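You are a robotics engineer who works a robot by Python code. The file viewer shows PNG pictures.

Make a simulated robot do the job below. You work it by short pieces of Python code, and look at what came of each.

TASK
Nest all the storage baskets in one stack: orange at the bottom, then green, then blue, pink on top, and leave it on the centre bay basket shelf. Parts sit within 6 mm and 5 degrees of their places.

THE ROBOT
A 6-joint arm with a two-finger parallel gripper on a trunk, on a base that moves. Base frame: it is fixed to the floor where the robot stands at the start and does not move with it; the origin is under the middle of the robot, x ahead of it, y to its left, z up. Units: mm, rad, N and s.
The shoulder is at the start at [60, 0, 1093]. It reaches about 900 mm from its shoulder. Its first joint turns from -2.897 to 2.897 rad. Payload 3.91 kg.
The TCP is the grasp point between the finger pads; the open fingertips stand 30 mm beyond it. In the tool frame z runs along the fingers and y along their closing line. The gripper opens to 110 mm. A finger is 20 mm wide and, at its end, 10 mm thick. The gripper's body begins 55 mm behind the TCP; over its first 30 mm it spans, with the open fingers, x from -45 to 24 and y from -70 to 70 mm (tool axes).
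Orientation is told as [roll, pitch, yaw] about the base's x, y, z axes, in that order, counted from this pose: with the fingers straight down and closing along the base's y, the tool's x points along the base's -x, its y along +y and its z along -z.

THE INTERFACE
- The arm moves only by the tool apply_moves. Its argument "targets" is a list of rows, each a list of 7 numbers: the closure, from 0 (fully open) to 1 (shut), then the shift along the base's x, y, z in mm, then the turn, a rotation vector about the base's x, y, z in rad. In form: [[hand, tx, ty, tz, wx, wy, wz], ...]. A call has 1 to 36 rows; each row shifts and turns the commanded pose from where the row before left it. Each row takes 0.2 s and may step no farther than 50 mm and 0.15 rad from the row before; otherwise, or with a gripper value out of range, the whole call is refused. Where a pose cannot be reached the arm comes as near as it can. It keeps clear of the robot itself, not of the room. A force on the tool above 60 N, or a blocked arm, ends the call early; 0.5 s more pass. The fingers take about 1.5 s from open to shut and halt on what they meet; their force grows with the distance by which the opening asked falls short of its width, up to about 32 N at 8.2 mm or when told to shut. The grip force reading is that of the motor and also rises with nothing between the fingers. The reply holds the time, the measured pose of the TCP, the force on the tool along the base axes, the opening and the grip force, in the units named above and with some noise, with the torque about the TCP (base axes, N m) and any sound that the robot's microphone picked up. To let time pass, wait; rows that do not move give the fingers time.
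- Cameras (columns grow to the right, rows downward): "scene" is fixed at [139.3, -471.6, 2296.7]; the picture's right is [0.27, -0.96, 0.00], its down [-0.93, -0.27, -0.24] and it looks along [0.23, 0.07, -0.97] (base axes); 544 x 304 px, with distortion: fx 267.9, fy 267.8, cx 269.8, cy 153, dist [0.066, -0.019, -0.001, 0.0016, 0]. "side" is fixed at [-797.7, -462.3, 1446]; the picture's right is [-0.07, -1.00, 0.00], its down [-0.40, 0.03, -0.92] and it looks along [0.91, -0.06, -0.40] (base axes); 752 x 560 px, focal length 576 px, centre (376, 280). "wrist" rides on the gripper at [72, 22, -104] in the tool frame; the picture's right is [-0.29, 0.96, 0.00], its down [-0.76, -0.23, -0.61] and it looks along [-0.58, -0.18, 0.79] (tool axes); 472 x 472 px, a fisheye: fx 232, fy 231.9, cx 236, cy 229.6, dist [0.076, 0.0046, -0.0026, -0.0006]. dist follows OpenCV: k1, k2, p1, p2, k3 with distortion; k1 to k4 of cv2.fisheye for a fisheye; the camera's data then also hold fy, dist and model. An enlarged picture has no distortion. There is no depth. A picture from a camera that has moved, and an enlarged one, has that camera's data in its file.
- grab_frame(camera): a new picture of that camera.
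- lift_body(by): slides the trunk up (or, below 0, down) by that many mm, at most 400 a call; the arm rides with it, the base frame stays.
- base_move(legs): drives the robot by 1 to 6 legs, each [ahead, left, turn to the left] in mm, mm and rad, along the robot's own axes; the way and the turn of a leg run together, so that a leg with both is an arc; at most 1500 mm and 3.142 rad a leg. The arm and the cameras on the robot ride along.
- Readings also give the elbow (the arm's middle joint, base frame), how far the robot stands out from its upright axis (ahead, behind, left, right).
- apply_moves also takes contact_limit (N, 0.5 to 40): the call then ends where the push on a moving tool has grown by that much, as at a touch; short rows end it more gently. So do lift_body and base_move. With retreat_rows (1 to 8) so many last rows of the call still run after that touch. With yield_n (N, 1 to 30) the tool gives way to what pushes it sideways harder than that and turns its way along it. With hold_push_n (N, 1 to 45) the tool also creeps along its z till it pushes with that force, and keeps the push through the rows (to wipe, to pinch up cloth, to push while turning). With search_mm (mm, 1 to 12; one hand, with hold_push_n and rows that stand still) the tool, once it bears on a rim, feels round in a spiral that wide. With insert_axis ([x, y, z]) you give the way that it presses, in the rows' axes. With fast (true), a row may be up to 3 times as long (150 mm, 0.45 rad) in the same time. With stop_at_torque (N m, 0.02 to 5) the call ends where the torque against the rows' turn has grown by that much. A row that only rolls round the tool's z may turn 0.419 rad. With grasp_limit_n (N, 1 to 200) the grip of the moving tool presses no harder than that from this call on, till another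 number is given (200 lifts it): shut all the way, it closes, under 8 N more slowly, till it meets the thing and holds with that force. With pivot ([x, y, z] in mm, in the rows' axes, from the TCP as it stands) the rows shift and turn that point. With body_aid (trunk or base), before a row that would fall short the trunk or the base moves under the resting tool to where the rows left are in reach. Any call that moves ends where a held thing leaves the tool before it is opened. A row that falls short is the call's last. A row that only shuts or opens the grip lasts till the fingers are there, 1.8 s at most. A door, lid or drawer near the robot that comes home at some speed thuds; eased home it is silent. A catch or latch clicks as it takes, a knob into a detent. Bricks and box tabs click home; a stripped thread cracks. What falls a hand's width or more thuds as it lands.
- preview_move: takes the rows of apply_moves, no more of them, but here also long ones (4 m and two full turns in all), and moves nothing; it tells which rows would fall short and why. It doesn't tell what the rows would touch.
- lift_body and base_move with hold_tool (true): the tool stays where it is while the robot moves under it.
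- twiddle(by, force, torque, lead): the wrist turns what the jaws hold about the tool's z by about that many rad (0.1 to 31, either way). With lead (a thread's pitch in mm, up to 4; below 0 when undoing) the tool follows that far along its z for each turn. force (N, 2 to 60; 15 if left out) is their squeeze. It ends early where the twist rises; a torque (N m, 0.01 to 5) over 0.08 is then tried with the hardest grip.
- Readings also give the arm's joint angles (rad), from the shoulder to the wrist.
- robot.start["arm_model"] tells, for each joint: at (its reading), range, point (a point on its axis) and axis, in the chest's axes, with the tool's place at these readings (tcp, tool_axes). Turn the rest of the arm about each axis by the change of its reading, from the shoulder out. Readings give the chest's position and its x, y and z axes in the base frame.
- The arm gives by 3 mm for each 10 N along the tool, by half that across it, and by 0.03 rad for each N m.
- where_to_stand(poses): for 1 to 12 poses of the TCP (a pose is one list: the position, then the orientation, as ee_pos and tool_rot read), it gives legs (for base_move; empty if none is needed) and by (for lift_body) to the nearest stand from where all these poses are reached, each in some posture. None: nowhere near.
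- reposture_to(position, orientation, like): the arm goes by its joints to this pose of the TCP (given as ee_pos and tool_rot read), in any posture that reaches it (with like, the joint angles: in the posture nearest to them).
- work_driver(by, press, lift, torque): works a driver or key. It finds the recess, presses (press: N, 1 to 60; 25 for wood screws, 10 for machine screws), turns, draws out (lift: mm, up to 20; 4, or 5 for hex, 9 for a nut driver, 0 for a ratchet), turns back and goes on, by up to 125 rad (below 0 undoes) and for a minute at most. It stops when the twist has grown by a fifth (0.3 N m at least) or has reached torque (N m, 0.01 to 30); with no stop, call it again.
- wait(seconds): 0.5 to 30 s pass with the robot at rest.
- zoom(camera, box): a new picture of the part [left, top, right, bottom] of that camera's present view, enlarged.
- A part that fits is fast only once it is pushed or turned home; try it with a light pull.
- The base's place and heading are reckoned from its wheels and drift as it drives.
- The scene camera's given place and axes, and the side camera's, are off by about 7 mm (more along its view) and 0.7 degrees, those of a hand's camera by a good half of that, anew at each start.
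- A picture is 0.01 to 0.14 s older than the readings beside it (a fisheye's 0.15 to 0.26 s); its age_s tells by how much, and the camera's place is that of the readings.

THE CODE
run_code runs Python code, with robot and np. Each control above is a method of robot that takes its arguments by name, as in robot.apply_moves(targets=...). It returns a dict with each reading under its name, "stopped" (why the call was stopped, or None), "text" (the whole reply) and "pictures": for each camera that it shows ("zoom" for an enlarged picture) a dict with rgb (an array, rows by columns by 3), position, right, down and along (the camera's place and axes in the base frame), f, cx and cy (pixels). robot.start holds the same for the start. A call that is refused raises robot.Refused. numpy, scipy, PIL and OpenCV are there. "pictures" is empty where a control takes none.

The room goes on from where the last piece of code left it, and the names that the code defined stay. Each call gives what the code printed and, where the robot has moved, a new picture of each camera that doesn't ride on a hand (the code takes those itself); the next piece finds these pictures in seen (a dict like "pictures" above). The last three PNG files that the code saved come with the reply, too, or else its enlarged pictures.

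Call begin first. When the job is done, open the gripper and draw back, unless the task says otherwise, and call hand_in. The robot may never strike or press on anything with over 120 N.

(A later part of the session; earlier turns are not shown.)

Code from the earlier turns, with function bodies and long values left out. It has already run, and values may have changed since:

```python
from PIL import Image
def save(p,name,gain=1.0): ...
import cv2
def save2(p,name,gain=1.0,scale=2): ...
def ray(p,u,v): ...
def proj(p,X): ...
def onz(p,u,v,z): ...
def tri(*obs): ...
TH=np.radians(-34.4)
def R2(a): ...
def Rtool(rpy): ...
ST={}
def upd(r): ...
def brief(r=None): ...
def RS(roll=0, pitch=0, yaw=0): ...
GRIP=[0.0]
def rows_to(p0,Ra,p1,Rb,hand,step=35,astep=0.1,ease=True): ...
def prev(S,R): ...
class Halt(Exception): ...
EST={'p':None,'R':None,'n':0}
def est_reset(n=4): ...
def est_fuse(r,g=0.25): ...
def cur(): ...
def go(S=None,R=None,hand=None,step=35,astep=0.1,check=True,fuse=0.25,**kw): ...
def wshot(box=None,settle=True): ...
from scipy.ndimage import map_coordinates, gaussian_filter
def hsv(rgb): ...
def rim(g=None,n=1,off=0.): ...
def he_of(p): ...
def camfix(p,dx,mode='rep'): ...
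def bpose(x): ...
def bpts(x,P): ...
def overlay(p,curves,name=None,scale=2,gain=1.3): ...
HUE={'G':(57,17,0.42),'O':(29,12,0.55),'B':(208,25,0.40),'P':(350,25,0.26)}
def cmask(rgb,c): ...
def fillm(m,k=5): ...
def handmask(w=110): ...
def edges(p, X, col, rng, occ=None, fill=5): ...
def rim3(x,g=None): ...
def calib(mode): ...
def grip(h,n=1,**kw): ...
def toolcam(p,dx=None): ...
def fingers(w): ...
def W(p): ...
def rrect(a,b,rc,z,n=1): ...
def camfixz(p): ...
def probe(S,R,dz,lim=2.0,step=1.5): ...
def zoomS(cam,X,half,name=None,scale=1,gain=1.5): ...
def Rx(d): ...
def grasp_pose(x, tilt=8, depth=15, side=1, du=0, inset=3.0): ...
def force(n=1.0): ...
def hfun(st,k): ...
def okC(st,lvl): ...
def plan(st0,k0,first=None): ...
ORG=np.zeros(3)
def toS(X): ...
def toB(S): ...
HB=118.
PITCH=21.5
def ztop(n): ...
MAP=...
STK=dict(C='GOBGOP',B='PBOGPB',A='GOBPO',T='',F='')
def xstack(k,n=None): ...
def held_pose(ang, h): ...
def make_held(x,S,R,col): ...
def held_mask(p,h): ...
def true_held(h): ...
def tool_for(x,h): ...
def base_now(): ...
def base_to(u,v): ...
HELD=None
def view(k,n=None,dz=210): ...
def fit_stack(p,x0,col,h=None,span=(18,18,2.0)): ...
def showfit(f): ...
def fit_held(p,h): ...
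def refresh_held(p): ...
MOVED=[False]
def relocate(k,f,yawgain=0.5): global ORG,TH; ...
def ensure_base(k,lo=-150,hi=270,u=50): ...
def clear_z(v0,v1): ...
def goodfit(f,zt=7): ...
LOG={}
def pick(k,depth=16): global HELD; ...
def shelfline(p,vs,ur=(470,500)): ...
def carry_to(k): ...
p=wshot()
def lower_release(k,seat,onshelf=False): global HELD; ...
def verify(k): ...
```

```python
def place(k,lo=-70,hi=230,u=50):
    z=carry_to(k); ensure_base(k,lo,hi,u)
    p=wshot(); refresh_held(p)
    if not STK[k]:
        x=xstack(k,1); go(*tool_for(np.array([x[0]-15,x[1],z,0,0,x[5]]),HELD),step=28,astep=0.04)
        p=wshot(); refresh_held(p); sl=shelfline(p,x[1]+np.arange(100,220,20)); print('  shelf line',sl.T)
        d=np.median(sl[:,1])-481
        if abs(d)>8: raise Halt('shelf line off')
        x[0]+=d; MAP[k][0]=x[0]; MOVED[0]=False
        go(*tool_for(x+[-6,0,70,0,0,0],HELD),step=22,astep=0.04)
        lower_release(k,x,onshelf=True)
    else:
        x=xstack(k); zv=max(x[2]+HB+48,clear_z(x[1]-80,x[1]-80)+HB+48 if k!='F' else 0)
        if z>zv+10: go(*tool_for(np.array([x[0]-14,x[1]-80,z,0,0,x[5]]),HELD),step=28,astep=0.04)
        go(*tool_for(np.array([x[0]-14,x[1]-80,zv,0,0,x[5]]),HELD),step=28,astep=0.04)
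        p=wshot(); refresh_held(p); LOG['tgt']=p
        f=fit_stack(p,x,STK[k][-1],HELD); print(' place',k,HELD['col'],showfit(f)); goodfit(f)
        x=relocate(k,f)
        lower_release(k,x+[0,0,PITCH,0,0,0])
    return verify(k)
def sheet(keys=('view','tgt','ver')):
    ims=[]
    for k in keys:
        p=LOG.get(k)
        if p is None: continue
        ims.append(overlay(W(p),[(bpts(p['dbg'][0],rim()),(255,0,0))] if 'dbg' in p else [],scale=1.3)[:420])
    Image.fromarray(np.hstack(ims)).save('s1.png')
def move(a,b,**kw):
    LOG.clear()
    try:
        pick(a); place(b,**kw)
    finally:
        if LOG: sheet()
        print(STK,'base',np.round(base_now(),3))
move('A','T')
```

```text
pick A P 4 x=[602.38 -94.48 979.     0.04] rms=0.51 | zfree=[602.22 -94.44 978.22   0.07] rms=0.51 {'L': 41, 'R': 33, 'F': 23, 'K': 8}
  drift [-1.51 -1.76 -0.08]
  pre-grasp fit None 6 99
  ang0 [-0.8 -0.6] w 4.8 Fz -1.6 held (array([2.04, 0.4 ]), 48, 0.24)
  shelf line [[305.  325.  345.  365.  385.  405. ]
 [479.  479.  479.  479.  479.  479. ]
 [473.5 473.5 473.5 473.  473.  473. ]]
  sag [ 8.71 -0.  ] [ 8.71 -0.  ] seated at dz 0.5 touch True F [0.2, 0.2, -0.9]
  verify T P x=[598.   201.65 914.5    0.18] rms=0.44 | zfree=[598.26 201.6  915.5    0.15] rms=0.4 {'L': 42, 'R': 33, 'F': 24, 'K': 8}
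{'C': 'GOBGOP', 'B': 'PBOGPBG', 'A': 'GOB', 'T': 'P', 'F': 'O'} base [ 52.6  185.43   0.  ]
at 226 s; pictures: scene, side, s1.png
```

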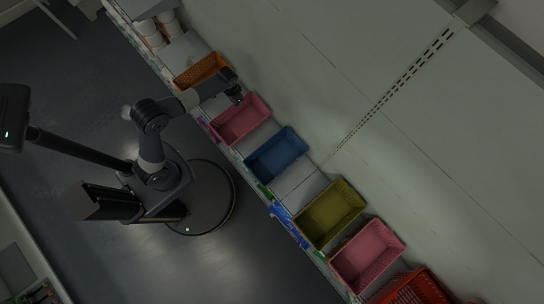

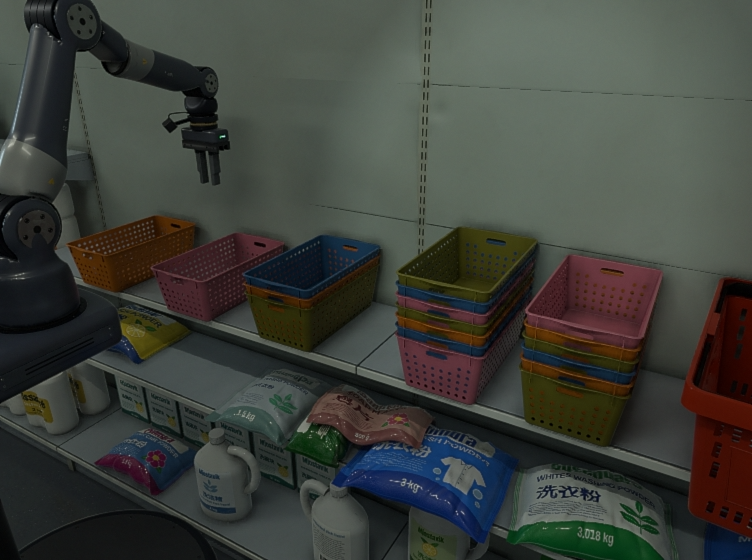

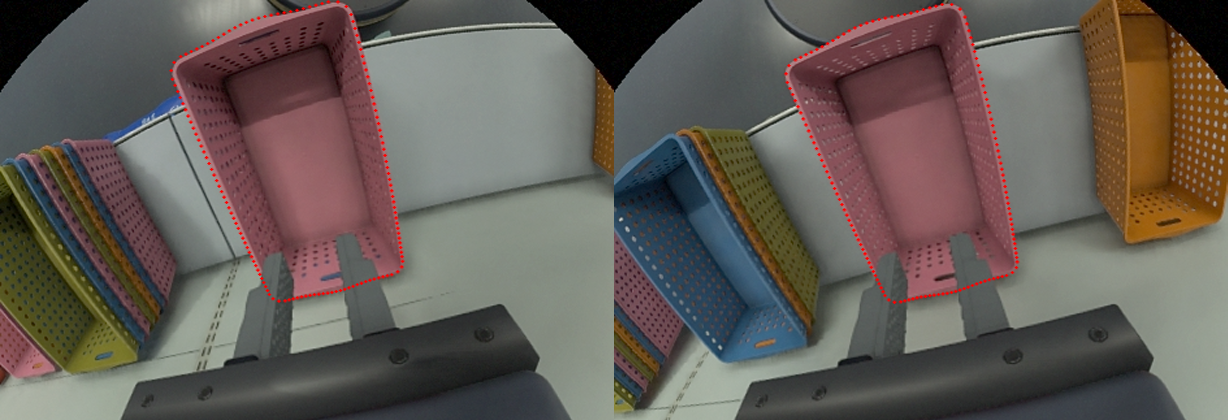

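```python
def cmask(rgb,c):
    h=hsv(cv2.GaussianBlur(rgb,(0,0),0.6)); h0,dh,s0=HUE[c]
    d=np.abs((h[...,0]-h0+180)%360-180)
    m=(d<dh)&(h[...,1]>s0)&(h[...,2]>0.04)
    if c=='P': m&=~((h[...,1]>0.62)&(h[...,0]<30))
    return m
def refresh_held(p,must=False):
    a,n,e=fit_held(p,HELD)
    if a is None or e>1.3 or n<20:
        HELD['miss']=HELD.get('miss',0)+1; LOG['miss']=p
        print('  held fit missed',a,n,e)
        if HELD['miss']>=2 or abs(ST['width']-5)>2: raise Halt(f'held fit bad {a} {n} {e}')
        return np.round(HELD['ang']-HELD['ang0'],2),0,99
    HELD['miss']=0
    HELD['ang']=a; return np.round(a-HELD['ang0'],2),n,round(e,2)
move('C','T')
```

```text
pick C P 6 x=[ 599.43 -707.88 1022.      0.  ] rms=0.62 | zfree=[ 599.87 -707.73 1023.57    0.07] rms=0.63 {'L': 42, 'R': 32, 'F': 21, 'K': 10}
  drift [-2.37  2.12  0.6 ]
  ang0 [-0.45 -0.5 ] w 4.7 Fz -1.2 held (array([ 1.39, -0.2 ]), 46, 0.05)
 place T P x=[598.8  200.97 914.5   -0.19] rms=0.58 | zfree=[598.55 201.36 911.57  -0.21] rms=0.45 {'L': 42, 'R': 0, 'F': 17, 'K': 13}
  drift [ 0.8  -0.68 -0.37]
  sag [ 5.62 -0.05] [ 7.46 -0.26] seated at dz 0.1 touch True F [0.4, 0.2, 0.2]
  verify T PP x=[599.44 200.66 936.    -0.15] rms=0.53 | zfree=[599.79 200.59 937.36  -0.24] rms=0.48 {'L': 42, 'R': 32, 'F': 25, 'K': 8}
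{'C': 'GOBGO', 'B': 'PBOGPBG', 'A': 'GOB', 'T': 'PP', 'F': 'O'} base [ 44.03 138.85  -0.  ]
at 275 s; pictures: scene, side, s1.png
```

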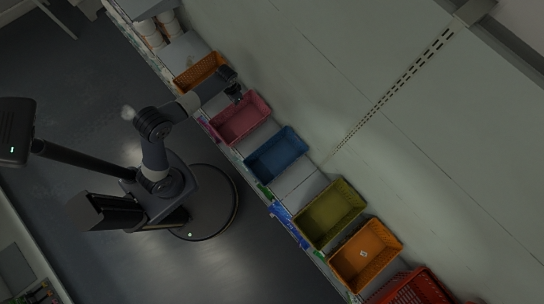

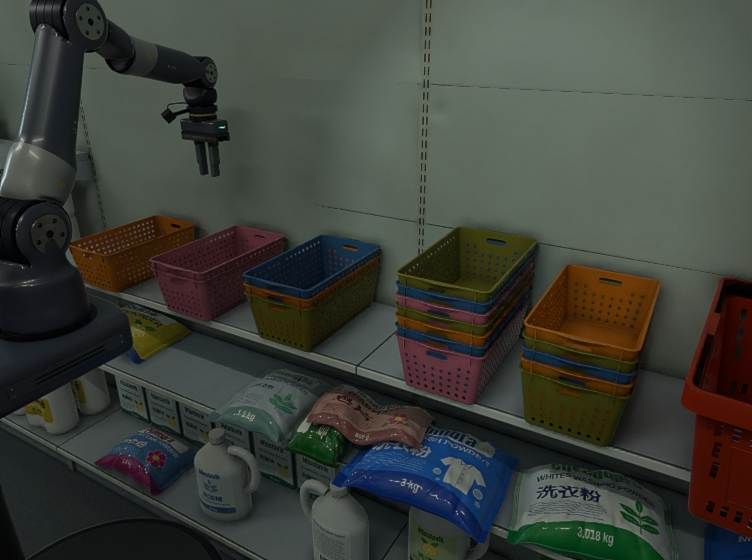

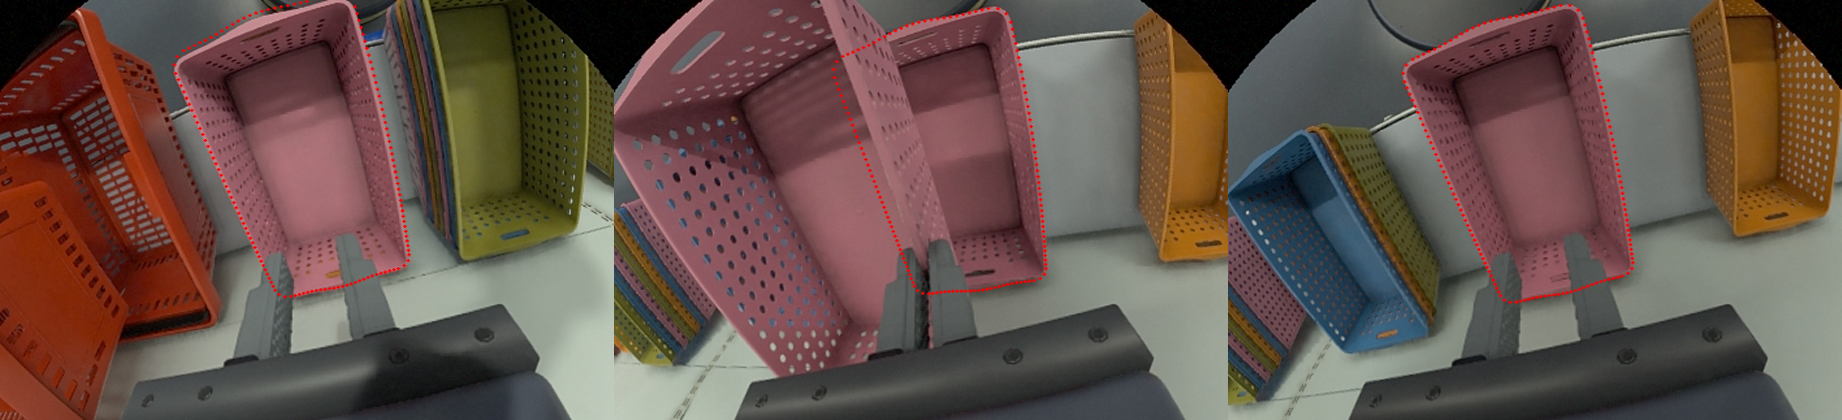

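```python
zoomS('scene',[600,-710,900],26,'s2.png',3);
zoomS('side',[560,200,880],55,'s3.png',1);
```

```text
at 275 s; pictures: s2.png, s3.png
```

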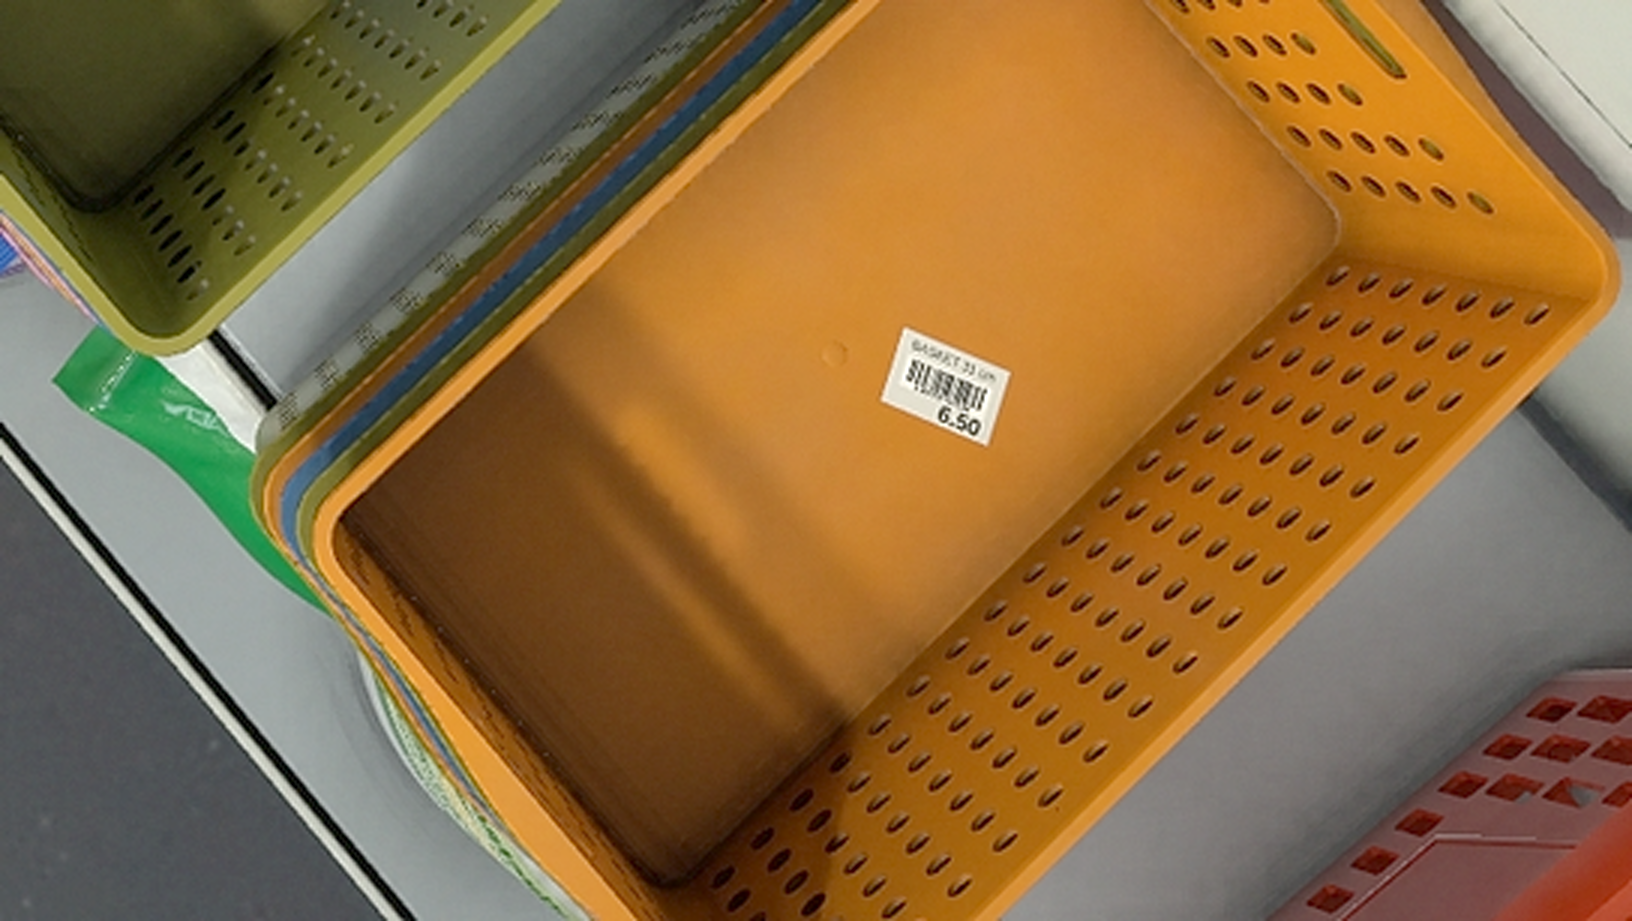

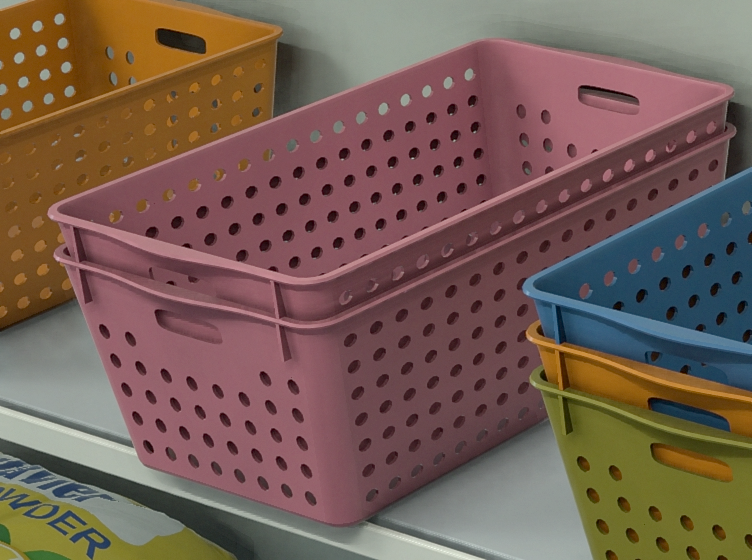

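```python
move('A','T')
move('A','F')
zoomS('side',[560,520,880],55,'s3.png',1);
```

```text
pick A B 3 x=[605.44 -94.36 957.5    0.13] rms=0.82 | zfree=[605.19 -94.58 955.97   0.08] rms=0.69 {'L': 42, 'R': 30, 'F': 25, 'K': 8}
  ang0 [-0.43 -0.12] w 4.6 Fz -0.2 held (array([ 0.71, -0.3 ]), 43, 0.23)
 place T B x=[599.09 201.61 936.    -0.39] rms=0.52 | zfree=[599.11 201.82 934.72  -0.41] rms=0.48 {'L': 42, 'R': 0, 'F': 9, 'K': 11}
  sag [4.41 0.02] [ 5.54 -0.13] seated at dz -1.5 touch True F [-0.3, 0.1, -0.3]
  verify T PPB x=[598.22 201.38 957.5   -0.29] rms=1.18 | zfree=[597.37 201.76 953.61  -0.19] rms=0.69 {'L': 42, 'R': 33, 'F': 23, 'K': 9}
{'C': 'GOBGO', 'B': 'PBOGPBG', 'A': 'GO', 'T': 'PPB', 'F': 'O'} base [ 44.03 138.85  -0.  ]
 pick A O 2 x=[604.92 -96.44 936.     0.22] rms=0.32 | zfree=[605.1  -96.46 936.92   0.18] rms=0.28 {'L': 41, 'R': 33, 'F': 25, 'K': 8}
  ang0 [-0.64 -0.38] w 5.1 Fz -0.9 held (array([-2.39, -0.71]), 35, 0.42)
 place F O x=[598.33 536.19 914.5   -0.07] rms=0.24 | zfree=[598.43 536.28 913.8   -0.09] rms=0.2 {'L': 42, 'R': 0, 'F': 7, 'K': 13}
  drift [0.97 2.95 0.03]
  sag [8.16 0.  ] [ 9.71 -0.19] seated at dz -0.8 touch True F [0.1, 0.7, -0.5]
  verify F OO x=[597.72 531.01 936.    -0.09] rms=0.33 | zfree=[597.93 530.98 936.95  -0.14] rms=0.32 {'L': 42, 'R': 33, 'F': 25, 'K': 8}
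{'C': 'GOBGO', 'B': 'PBOGPBG', 'A': 'G', 'T': 'PPB', 'F': 'OO'} base [ 48.69 459.2    0.01]
at 352 s; pictures: scene, side, s1.png, s3.png
```

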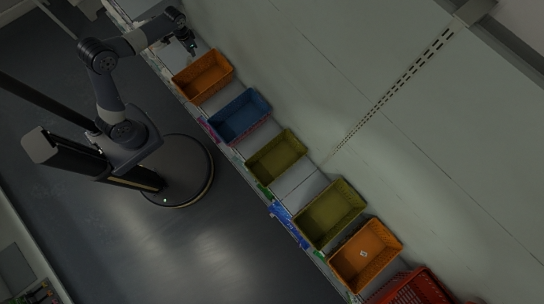

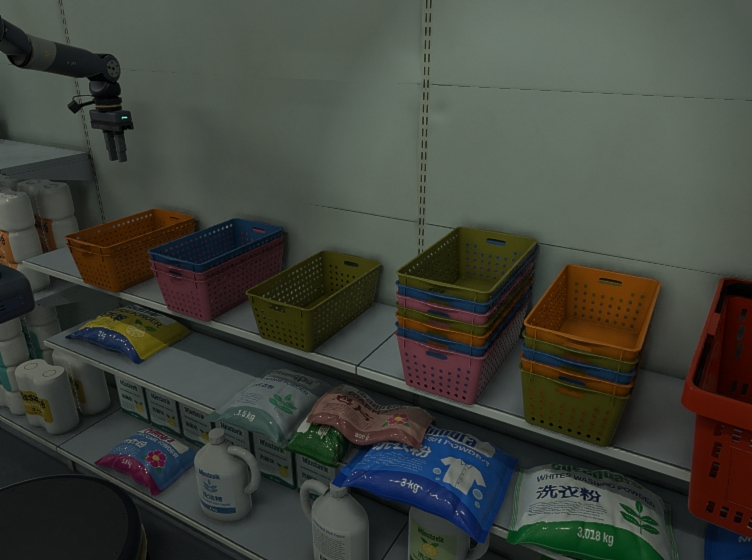

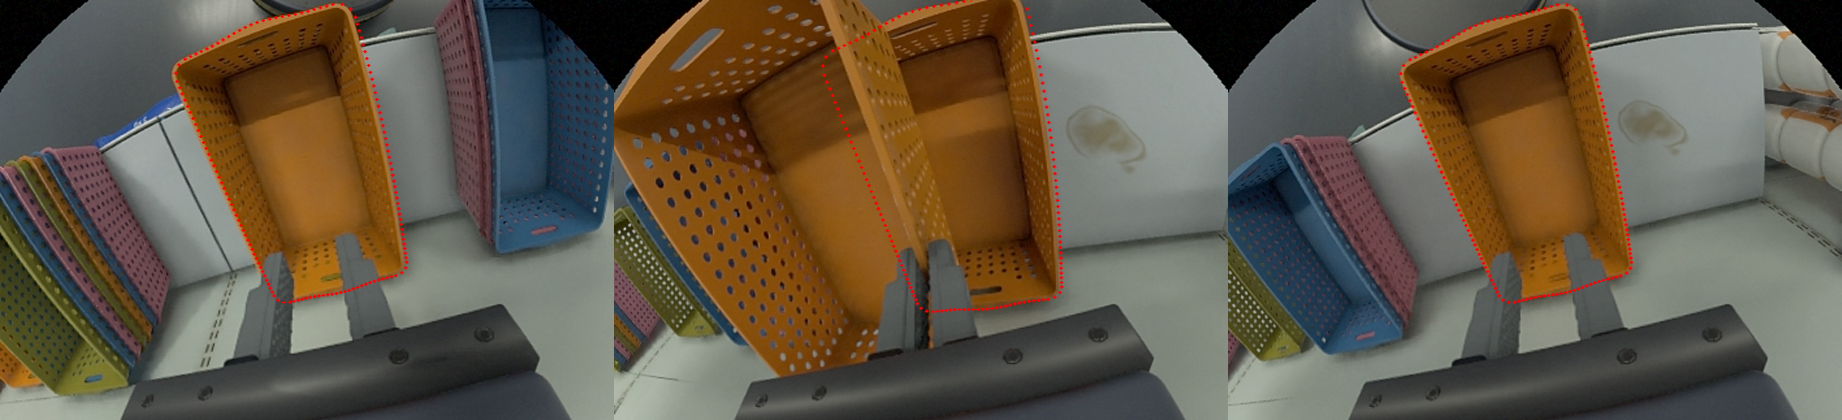

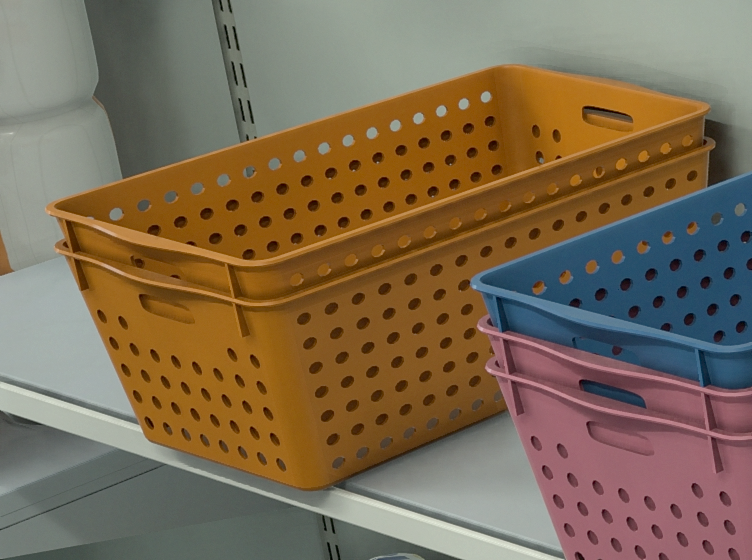

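```python
move('B','A')
move('C','F')
zoomS('side',[560,520,900],55,'s3.png',1);
```

```text
pick B G 7 x=[ 599.26 -478.68 1043.5     0.32] rms=0.59 | zfree=[ 599.87 -479.05 1046.07    0.3 ] rms=0.44 {'L': 42, 'R': 4, 'F': 24, 'K': 7}
  drift [ 1.26 -4.68  0.02]
  ang0 [-0.49 -0.38] w 4.8 Fz -0.7 held (array([1.33, 0.5 ]), 49, 0.4)
 place A G x=[604.71 -94.8  914.5    0.32] rms=0.79 | zfree=[604.7  -94.8  914.51   0.32] rms=0.78 {'L': 42, 'R': 0, 'F': 5, 'K': 13}
  drift [-0.21  1.64  0.1 ]
  sag [7.98 0.21] [9.21 0.48] seated at dz -2.4 touch True F [0.4, -0.2, -0.1]
  verify A GG x=[605.08 -97.17 936.     0.48] rms=0.63 | zfree=[605.03 -97.17 935.66   0.49] rms=0.59 {'L': 42, 'R': 32, 'F': 23, 'K': 9}
{'C': 'GOBGO', 'B': 'PBOGPB', 'A': 'GG', 'T': 'PPB', 'F': 'OO'} base [  48.84 -170.48   -0.  ]
 pick C O 5 x=[ 603.29 -715.94 1000.5     0.12] rms=0.36 | zfree=[ 603.55 -715.9  1001.51    0.1 ] rms=0.35 {'L': 41, 'R': 33, 'F': 25, 'K': 7}
  drift [ 1.49 -5.94  0.42]
  ang0 [-0.36 -0.75] w 4.7 Fz -1.9 held (array([1.59, 0.36]), 49, 0.05)
 place F O x=[598.09 545.04 936.     0.16] rms=0.18 | zfree=[598.14 545.06 935.81   0.14] rms=0.19 {'L': 41, 'R': 0, 'F': 4, 'K': 15}
  drift [ 0.37 14.04  0.25]
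  sag [7.53 0.56] [9.28 0.46] seated at dz -0.4 touch True F [-0.2, -0.1, -1.2]
  verify F OOO x=[597.65 530.71 957.5   -0.07] rms=0.32 | zfree=[597.71 530.73 957.67  -0.05] rms=0.33 {'L': 42, 'R': 33, 'F': 23, 'K': 9}
{'C': 'GOBG', 'B': 'PBOGPB', 'A': 'GG', 'T': 'PPB', 'F': 'OOO'} base [ 43.83 469.05   0.01]
at 446 s; pictures: scene, side, s1.png, s3.png
```

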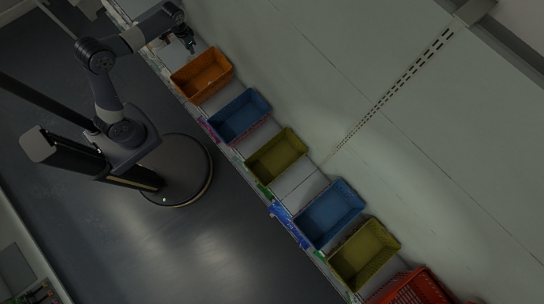

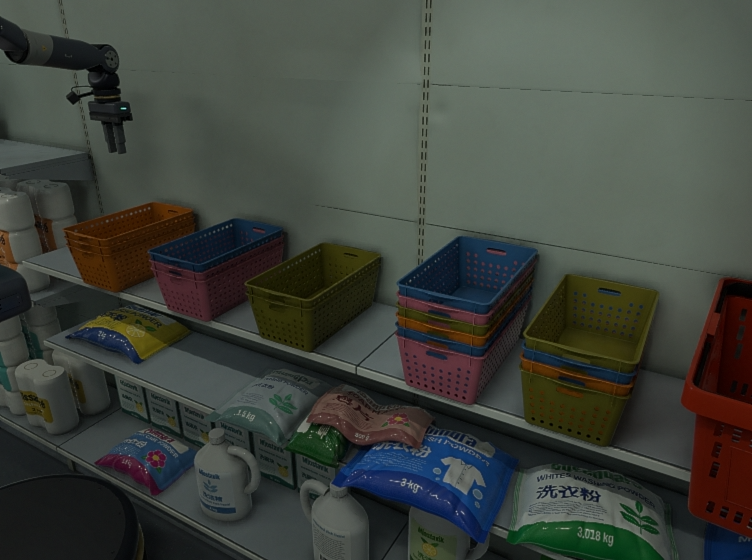

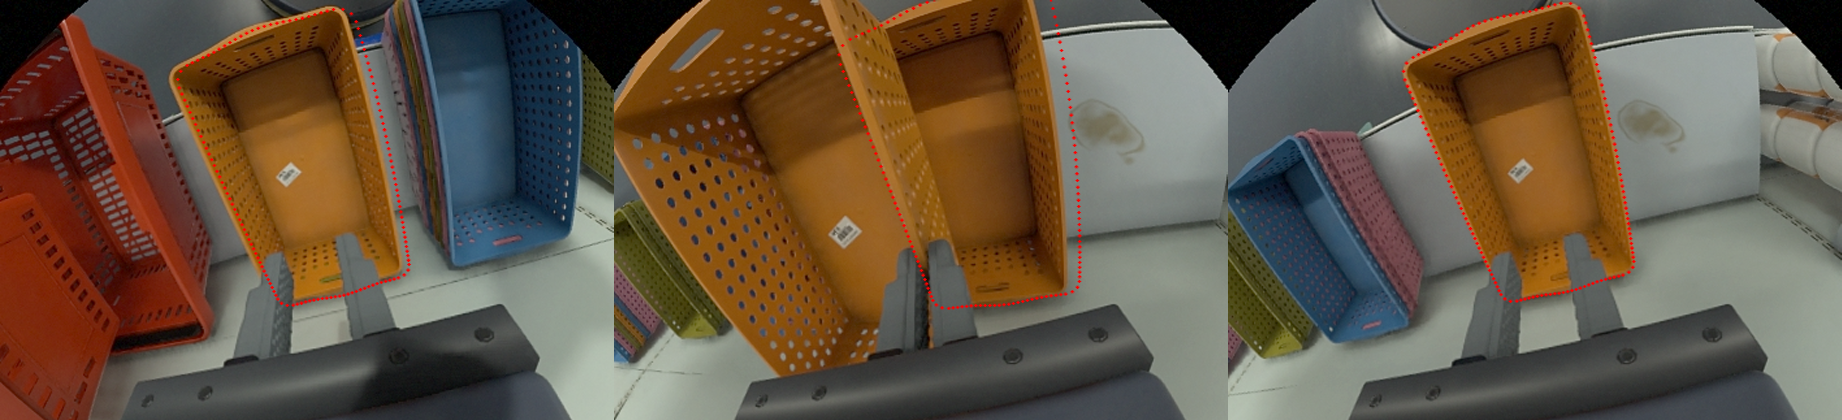

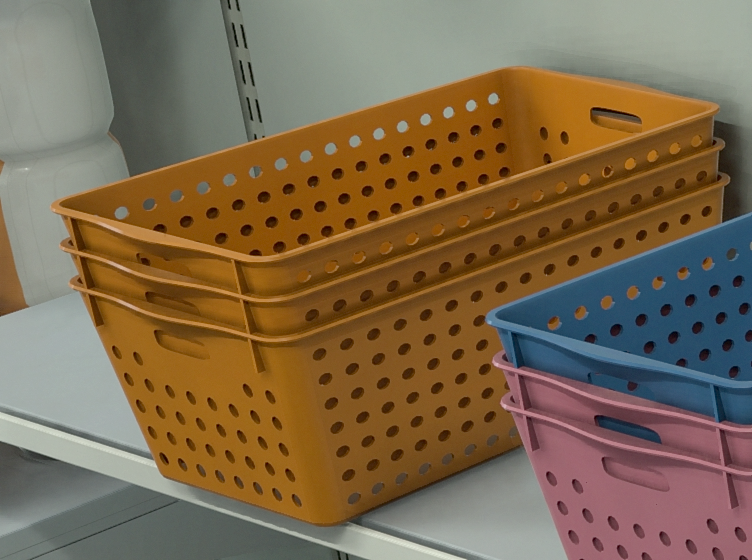

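```python
fit_stack.__defaults__=(None,(21,36,2.0))
def sheet(keys=('view','tgt','ver')):
    ims=[]
    for k in keys:
        p=LOG.get(k)
        if p is None: continue
        ims.append(overlay(W(p),[(p['dbg'][1],(255,0,0))] if 'dbg' in p else [],scale=1.3)[:420])
    Image.fromarray(np.hstack(ims)).save('s1.png')
move('B','T')
pb=LOG['ver']
Image.fromarray(np.hstack([overlay(pb,[],scale=2)[:560],cv2.resize(cmask(pb['rgb'],'B').astype(np.uint8)*255,None,fx=2,fy=2)[:560,:,None].repeat(3,2)])).save('s2.png')
move('B','T')
```

```text
pick B B 6 x=[ 597.56 -474.97 1022.     -0.37] rms=0.56 | zfree=[ 597.66 -474.96 1022.24   -0.38] rms=0.55 {'L': 38, 'R': 33, 'F': 23, 'K': 7}
  drift [-0.44 -0.97 -0.68]
  ang0 [ 0.27 -0.47] w 4.8 Fz -1.9 held (array([1.37, 0.2 ]), 51, 0.41)
 place T B x=[592.35 201.88 957.5    0.07] rms=0.5 | zfree=[593.88 202.15 955.5    0.04] rms=0.38 {'L': 41, 'R': 0, 'F': 2, 'K': 13}
  drift [-5.87  0.51  0.36]
  sag [6.3  0.17] [8.23 0.26] seated at dz -0.1 touch True F [-0.5, 0.3, 1.2]
  verify T PPBB x=[596.25 199.66 979.    -0.14] rms=0.88 | zfree=[595.88 199.82 977.19  -0.01] rms=0.68 {'L': 42, 'R': 33, 'F': 22, 'K': 8}
{'C': 'GOBG', 'B': 'PBOGP', 'A': 'GG', 'T': 'PPBB', 'F': 'OOO'} base [ 51.71 131.62  -0.  ]
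 pick B P 5 x=[ 599.42 -472.97 1000.5     0.51] rms=0.57 | zfree=[ 600.02 -473.02 1002.65    0.35] rms=0.6 {'L': 41, 'R': 32, 'F': 23, 'K': 9}
  drift [1.42 1.03 0.54]
  ang0 [-0.71 -0.85] w 4.5 Fz -1.7 held (array([1.83, 0.65]), 42, 0.55)
 place T P x=[596.81 195.73 979.    -0.23] rms=0.64 | zfree=[596.89 195.89 978.24  -0.21] rms=0.64 {'L': 42, 'R': 0, 'F': 8, 'K': 12}
  drift [ 0.56 -3.93 -0.09]
  sag [7.95 0.66] [10.2   0.37] seated at dz 1.2 touch True F [0.1, -0.2, -0.8]
  verify T PPBBP x=[ 597.87  200.73 1000.5    -0.05] rms=0.51 | zfree=[ 598.27  200.77 1002.06   -0.05] rms=0.54 {'L': 42, 'R': 32, 'F': 24, 'K': 9}
{'C': 'GOBG', 'B': 'PBOG', 'A': 'GG', 'T': 'PPBBP', 'F': 'OOO'} base [ 49.11 141.17  -0.  ]
at 536 s; pictures: scene, side, s2.png, s1.png
```

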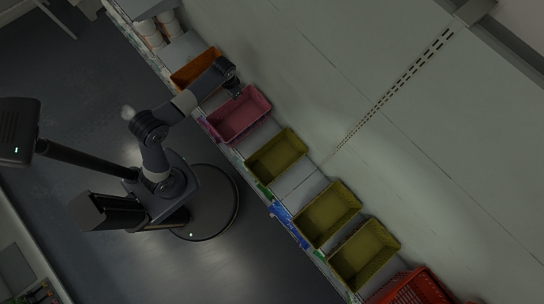

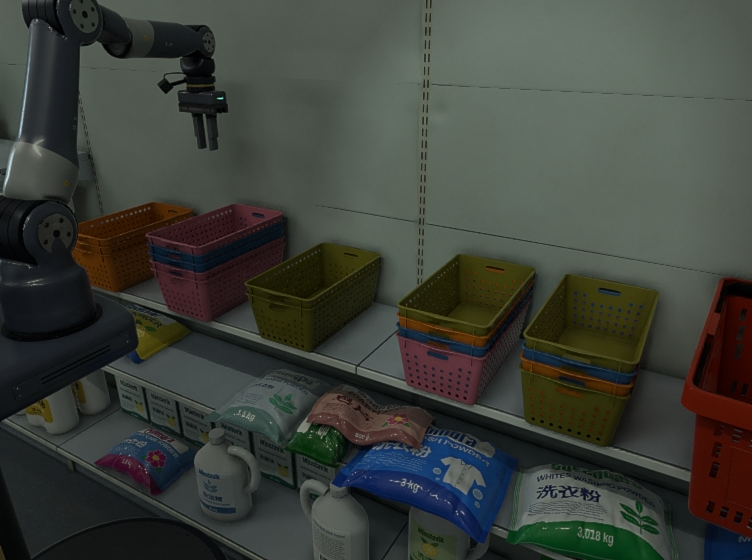

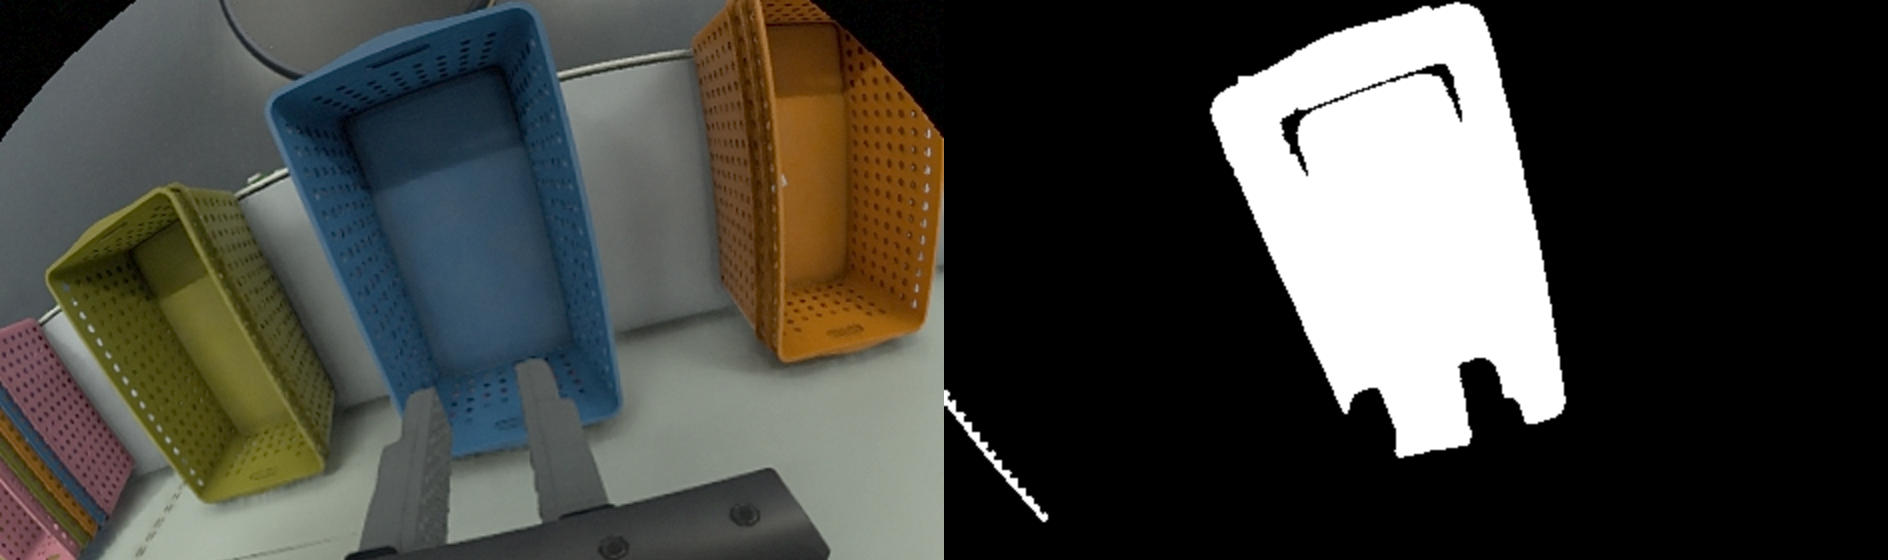

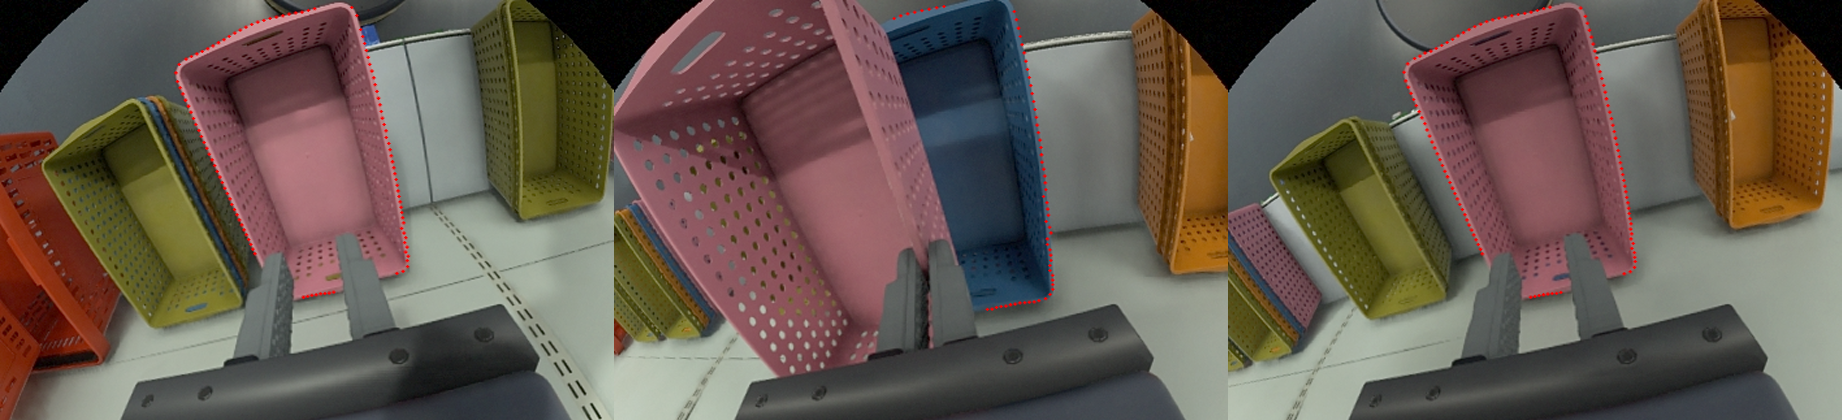

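```python
def place(k,lo=-70,hi=230,u=50,up=72):
    z=carry_to(k); ensure_base(k,lo,hi,u)
    p=wshot(); refresh_held(p)
    x=xstack(k); zv=max(x[2]+HB+up,clear_z(x[1]-80,x[1]-80)+HB+48 if k!='F' else 0)
    if z>zv+10: go(*tool_for(np.array([x[0]-10,x[1]-80,z,0,0,x[5]]),HELD),step=28,astep=0.04)
    go(*tool_for(np.array([x[0]-10,x[1]-80,zv,0,0,x[5]]),HELD),step=28,astep=0.04)
    p=wshot(); refresh_held(p); LOG['tgt']=p
    f=fit_stack(p,x,STK[k][-1],HELD); print(' place',k,HELD['col'],showfit(f)); goodfit(f)
    x=relocate(k,f)
    lower_release(k,x+[0,0,PITCH,0,0,0])
    return verify(k)
move('B','A')
move('B','F')
zoomS('side',[560,520,900],55,'s3.png',1);
```

```text
pick B G 4 x=[ 594.65 -474.43  979.     -0.09] rms=0.53 | zfree=[ 594.92 -474.34  979.96   -0.1 ] rms=0.55 {'L': 42, 'R': 33, 'F': 20, 'K': 9}
  drift [-3.35 -0.43 -0.33]
  ang0 [-0.15 -0.73] w 4.6 Fz -1.7 held (array([1.26, 0.4 ]), 49, 0.38)
 place A G x=[605.6  -92.63 936.    -0.25] rms=0.61 | zfree=[605.6  -92.44 935.2   -0.25] rms=0.59 {'L': 42, 'R': 0, 'F': 11, 'K': 11}
  drift [ 0.51  4.54 -0.73]
  sag [5.67 0.68] [7.07 0.19] seated at dz 0.5 touch True F [-0.3, 0.6, 0.0]
  verify A GGG x=[605.   -97.86 957.5    0.14] rms=0.61 | zfree=[604.99 -97.92 957.15   0.11] rms=0.55 {'L': 42, 'R': 33, 'F': 22, 'K': 9}
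{'C': 'GOBG', 'B': 'PBO', 'A': 'GGG', 'T': 'PPBBP', 'F': 'OOO'} base [  49.38 -170.41   -0.  ]
 pick B O 3 x=[ 602.06 -480.09  957.5     0.39] rms=0.37 | zfree=[ 602.31 -480.14  958.53    0.33] rms=0.37 {'L': 42, 'R': 34, 'F': 26, 'K': 7}
  drift [ 4.06 -6.09  0.32]
  pre-grasp fit [-2.75 -0.42] 43 0.12097529061808046
  ang0 [-0.8 -0.6] w 4.8 Fz -0.6 held (array([-1.98,  0.02]), 29, 0.06)
 place F O x=[594.77 538.34 957.5    0.3 ] rms=0.21 | zfree=[594.81 538.37 957.32   0.3 ] rms=0.22 {'L': 41, 'R': 0, 'F': 4, 'K': 15}
  drift [-2.88  7.63  0.37]
  sag [8.92 1.19] [10.68  0.1 ] seated at dz 0.0 touch True F [-0.6, 0.2, -1.2]
  verify F OOOO x=[596.66 528.26 979.     0.34] rms=0.36 | zfree=[596.91 528.27 980.11   0.29] rms=0.34 {'L': 42, 'R': 34, 'F': 23, 'K': 8}
{'C': 'GOBG', 'B': 'PB', 'A': 'GGG', 'T': 'PPBBP', 'F': 'OOOO'} base [ 57.83 457.2   -0.01]
at 623 s; pictures: scene, side, s1.png, s3.png
```

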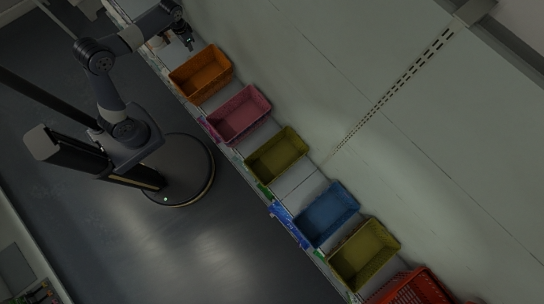

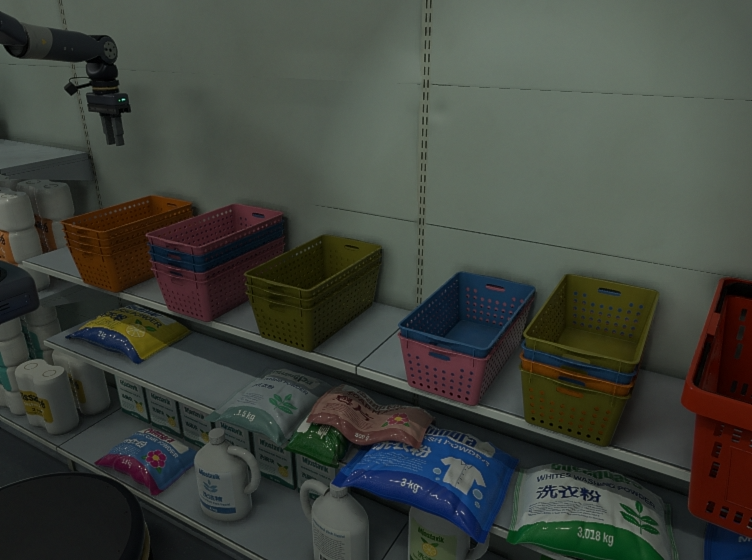

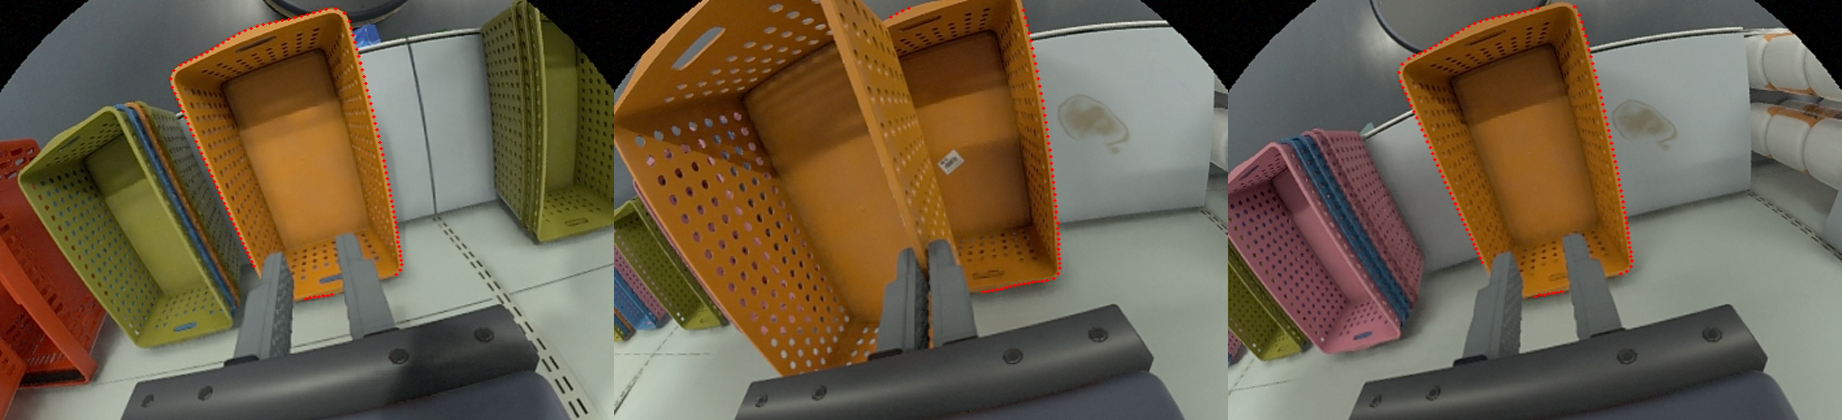

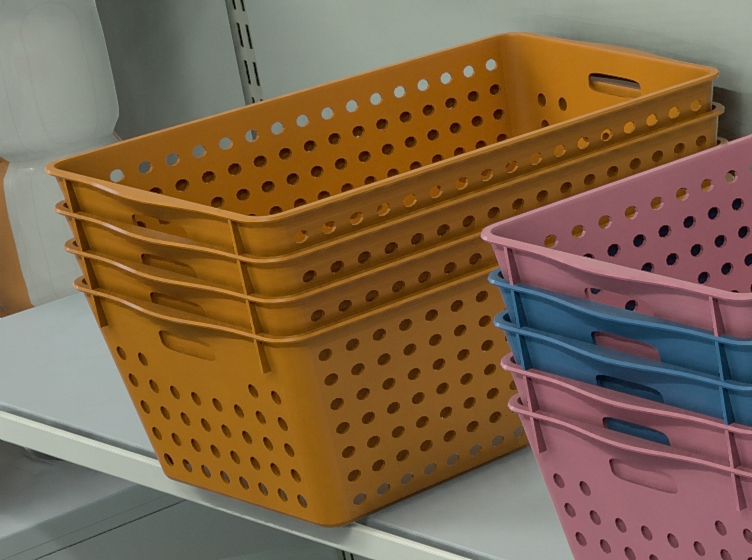

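```python
BIAS=np.array([0.,1.5])
def place(k,lo=-70,hi=230,u=50,up=72,off=(0,0)):
    z=carry_to(k); ensure_base(k,lo,hi,u)
    p=wshot(); refresh_held(p)
    x=xstack(k); zv=max(x[2]+HB+up,clear_z(x[1]-80,x[1]-80)+HB+48 if k!='F' else 0)
    if z>zv+10: go(*tool_for(np.array([x[0]-10,x[1]-80,z,0,0,x[5]]),HELD),step=28,astep=0.04)
    go(*tool_for(np.array([x[0]-10,x[1]-80,zv,0,0,x[5]]),HELD),step=28,astep=0.04)
    p=wshot(); refresh_held(p); LOG['tgt']=p
    f=fit_stack(p,x,STK[k][-1],HELD); print(' place',k,HELD['col'],showfit(f)); goodfit(f)
    x=relocate(k,f)
    lower_release(k,x+[BIAS[0]+off[0],BIAS[1]+off[1],PITCH,0,0,0])
    g=verify(k); print('  offset to the one below',(g['x']-x)[[0,1,5]]); return g
move('C','B')
move('C','T')
```

```text
pick C G 4 x=[ 599.07 -720.23  979.      0.01] rms=0.51 | zfree=[ 599.23 -720.15  979.68   -0.01] rms=0.53 {'L': 42, 'R': 35, 'F': 22, 'K': 7}
  drift [ -2.73 -10.23   0.1 ]
  ang0 [-0.41 -0.81] w 4.8 Fz -0.5 held (array([ 1.62, -0.01]), 50, 0.05)
 place B G x=[ 598.92 -475.38  936.     -0.16] rms=0.81 | zfree=[ 598.83 -474.68  933.72    0.11] rms=0.78 {'L': 39, 'R': 0, 'F': 11, 'K': 12}
  sag [5.06 0.3 ] [6.39 0.22] seated at dz -1.2 touch True F [-0.1, 0.5, -1.3]
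  verify B PBG x=[ 599.52 -475.16  957.5     0.03] rms=0.51 | zfree=[ 599.4  -475.19  957.01    0.07] rms=0.53 {'L': 42, 'R': 32, 'F': 24, 'K': 8}
  offset to the one below [0.59 0.23 0.19]
{'C': 'GOB', 'B': 'PBG', 'A': 'GGG', 'T': 'PPBBP', 'F': 'OOOO'} base [  58.85 -437.94    0.02]
 pick C B 3 x=[ 600.75 -712.14  957.5     0.26] rms=0.55 | zfree=[ 600.8  -712.15  957.52    0.29] rms=0.54 {'L': 41, 'R': 33, 'F': 23, 'K': 9}
  ang0 [ 0.25 -0.53] w 4.7 Fz -0.8 held (array([1.12, 0.01]), 50, 0.11)
 place T B x=[ 591.62  202.65 1000.5     0.27] rms=0.43 | zfree=[592.1  202.76 999.44   0.24] rms=0.45 {'L': 41, 'R': 0, 'F': 3, 'K': 14}
  drift [-6.25  1.92  0.31]
  sag [ 6.28 -0.01] [7.71 0.45] seated at dz -0.7 touch True F [0.0, -0.1, -0.6]
  verify T PPBBPB x=[ 599.2   201.72 1022.     -0.12] rms=0.84 | zfree=[ 599.14  201.75 1021.68   -0.12] rms=0.82 {'L': 42, 'R': 32, 'F': 25, 'K': 9}
  offset to the one below [ 1.33  0.99 -0.23]
{'C': 'GO', 'B': 'PBG', 'A': 'GGG', 'T': 'PPBBPB', 'F': 'OOOO'} base [ 56.63 131.23  -0.01]
at 705 s; pictures: scene, side, s1.png
```

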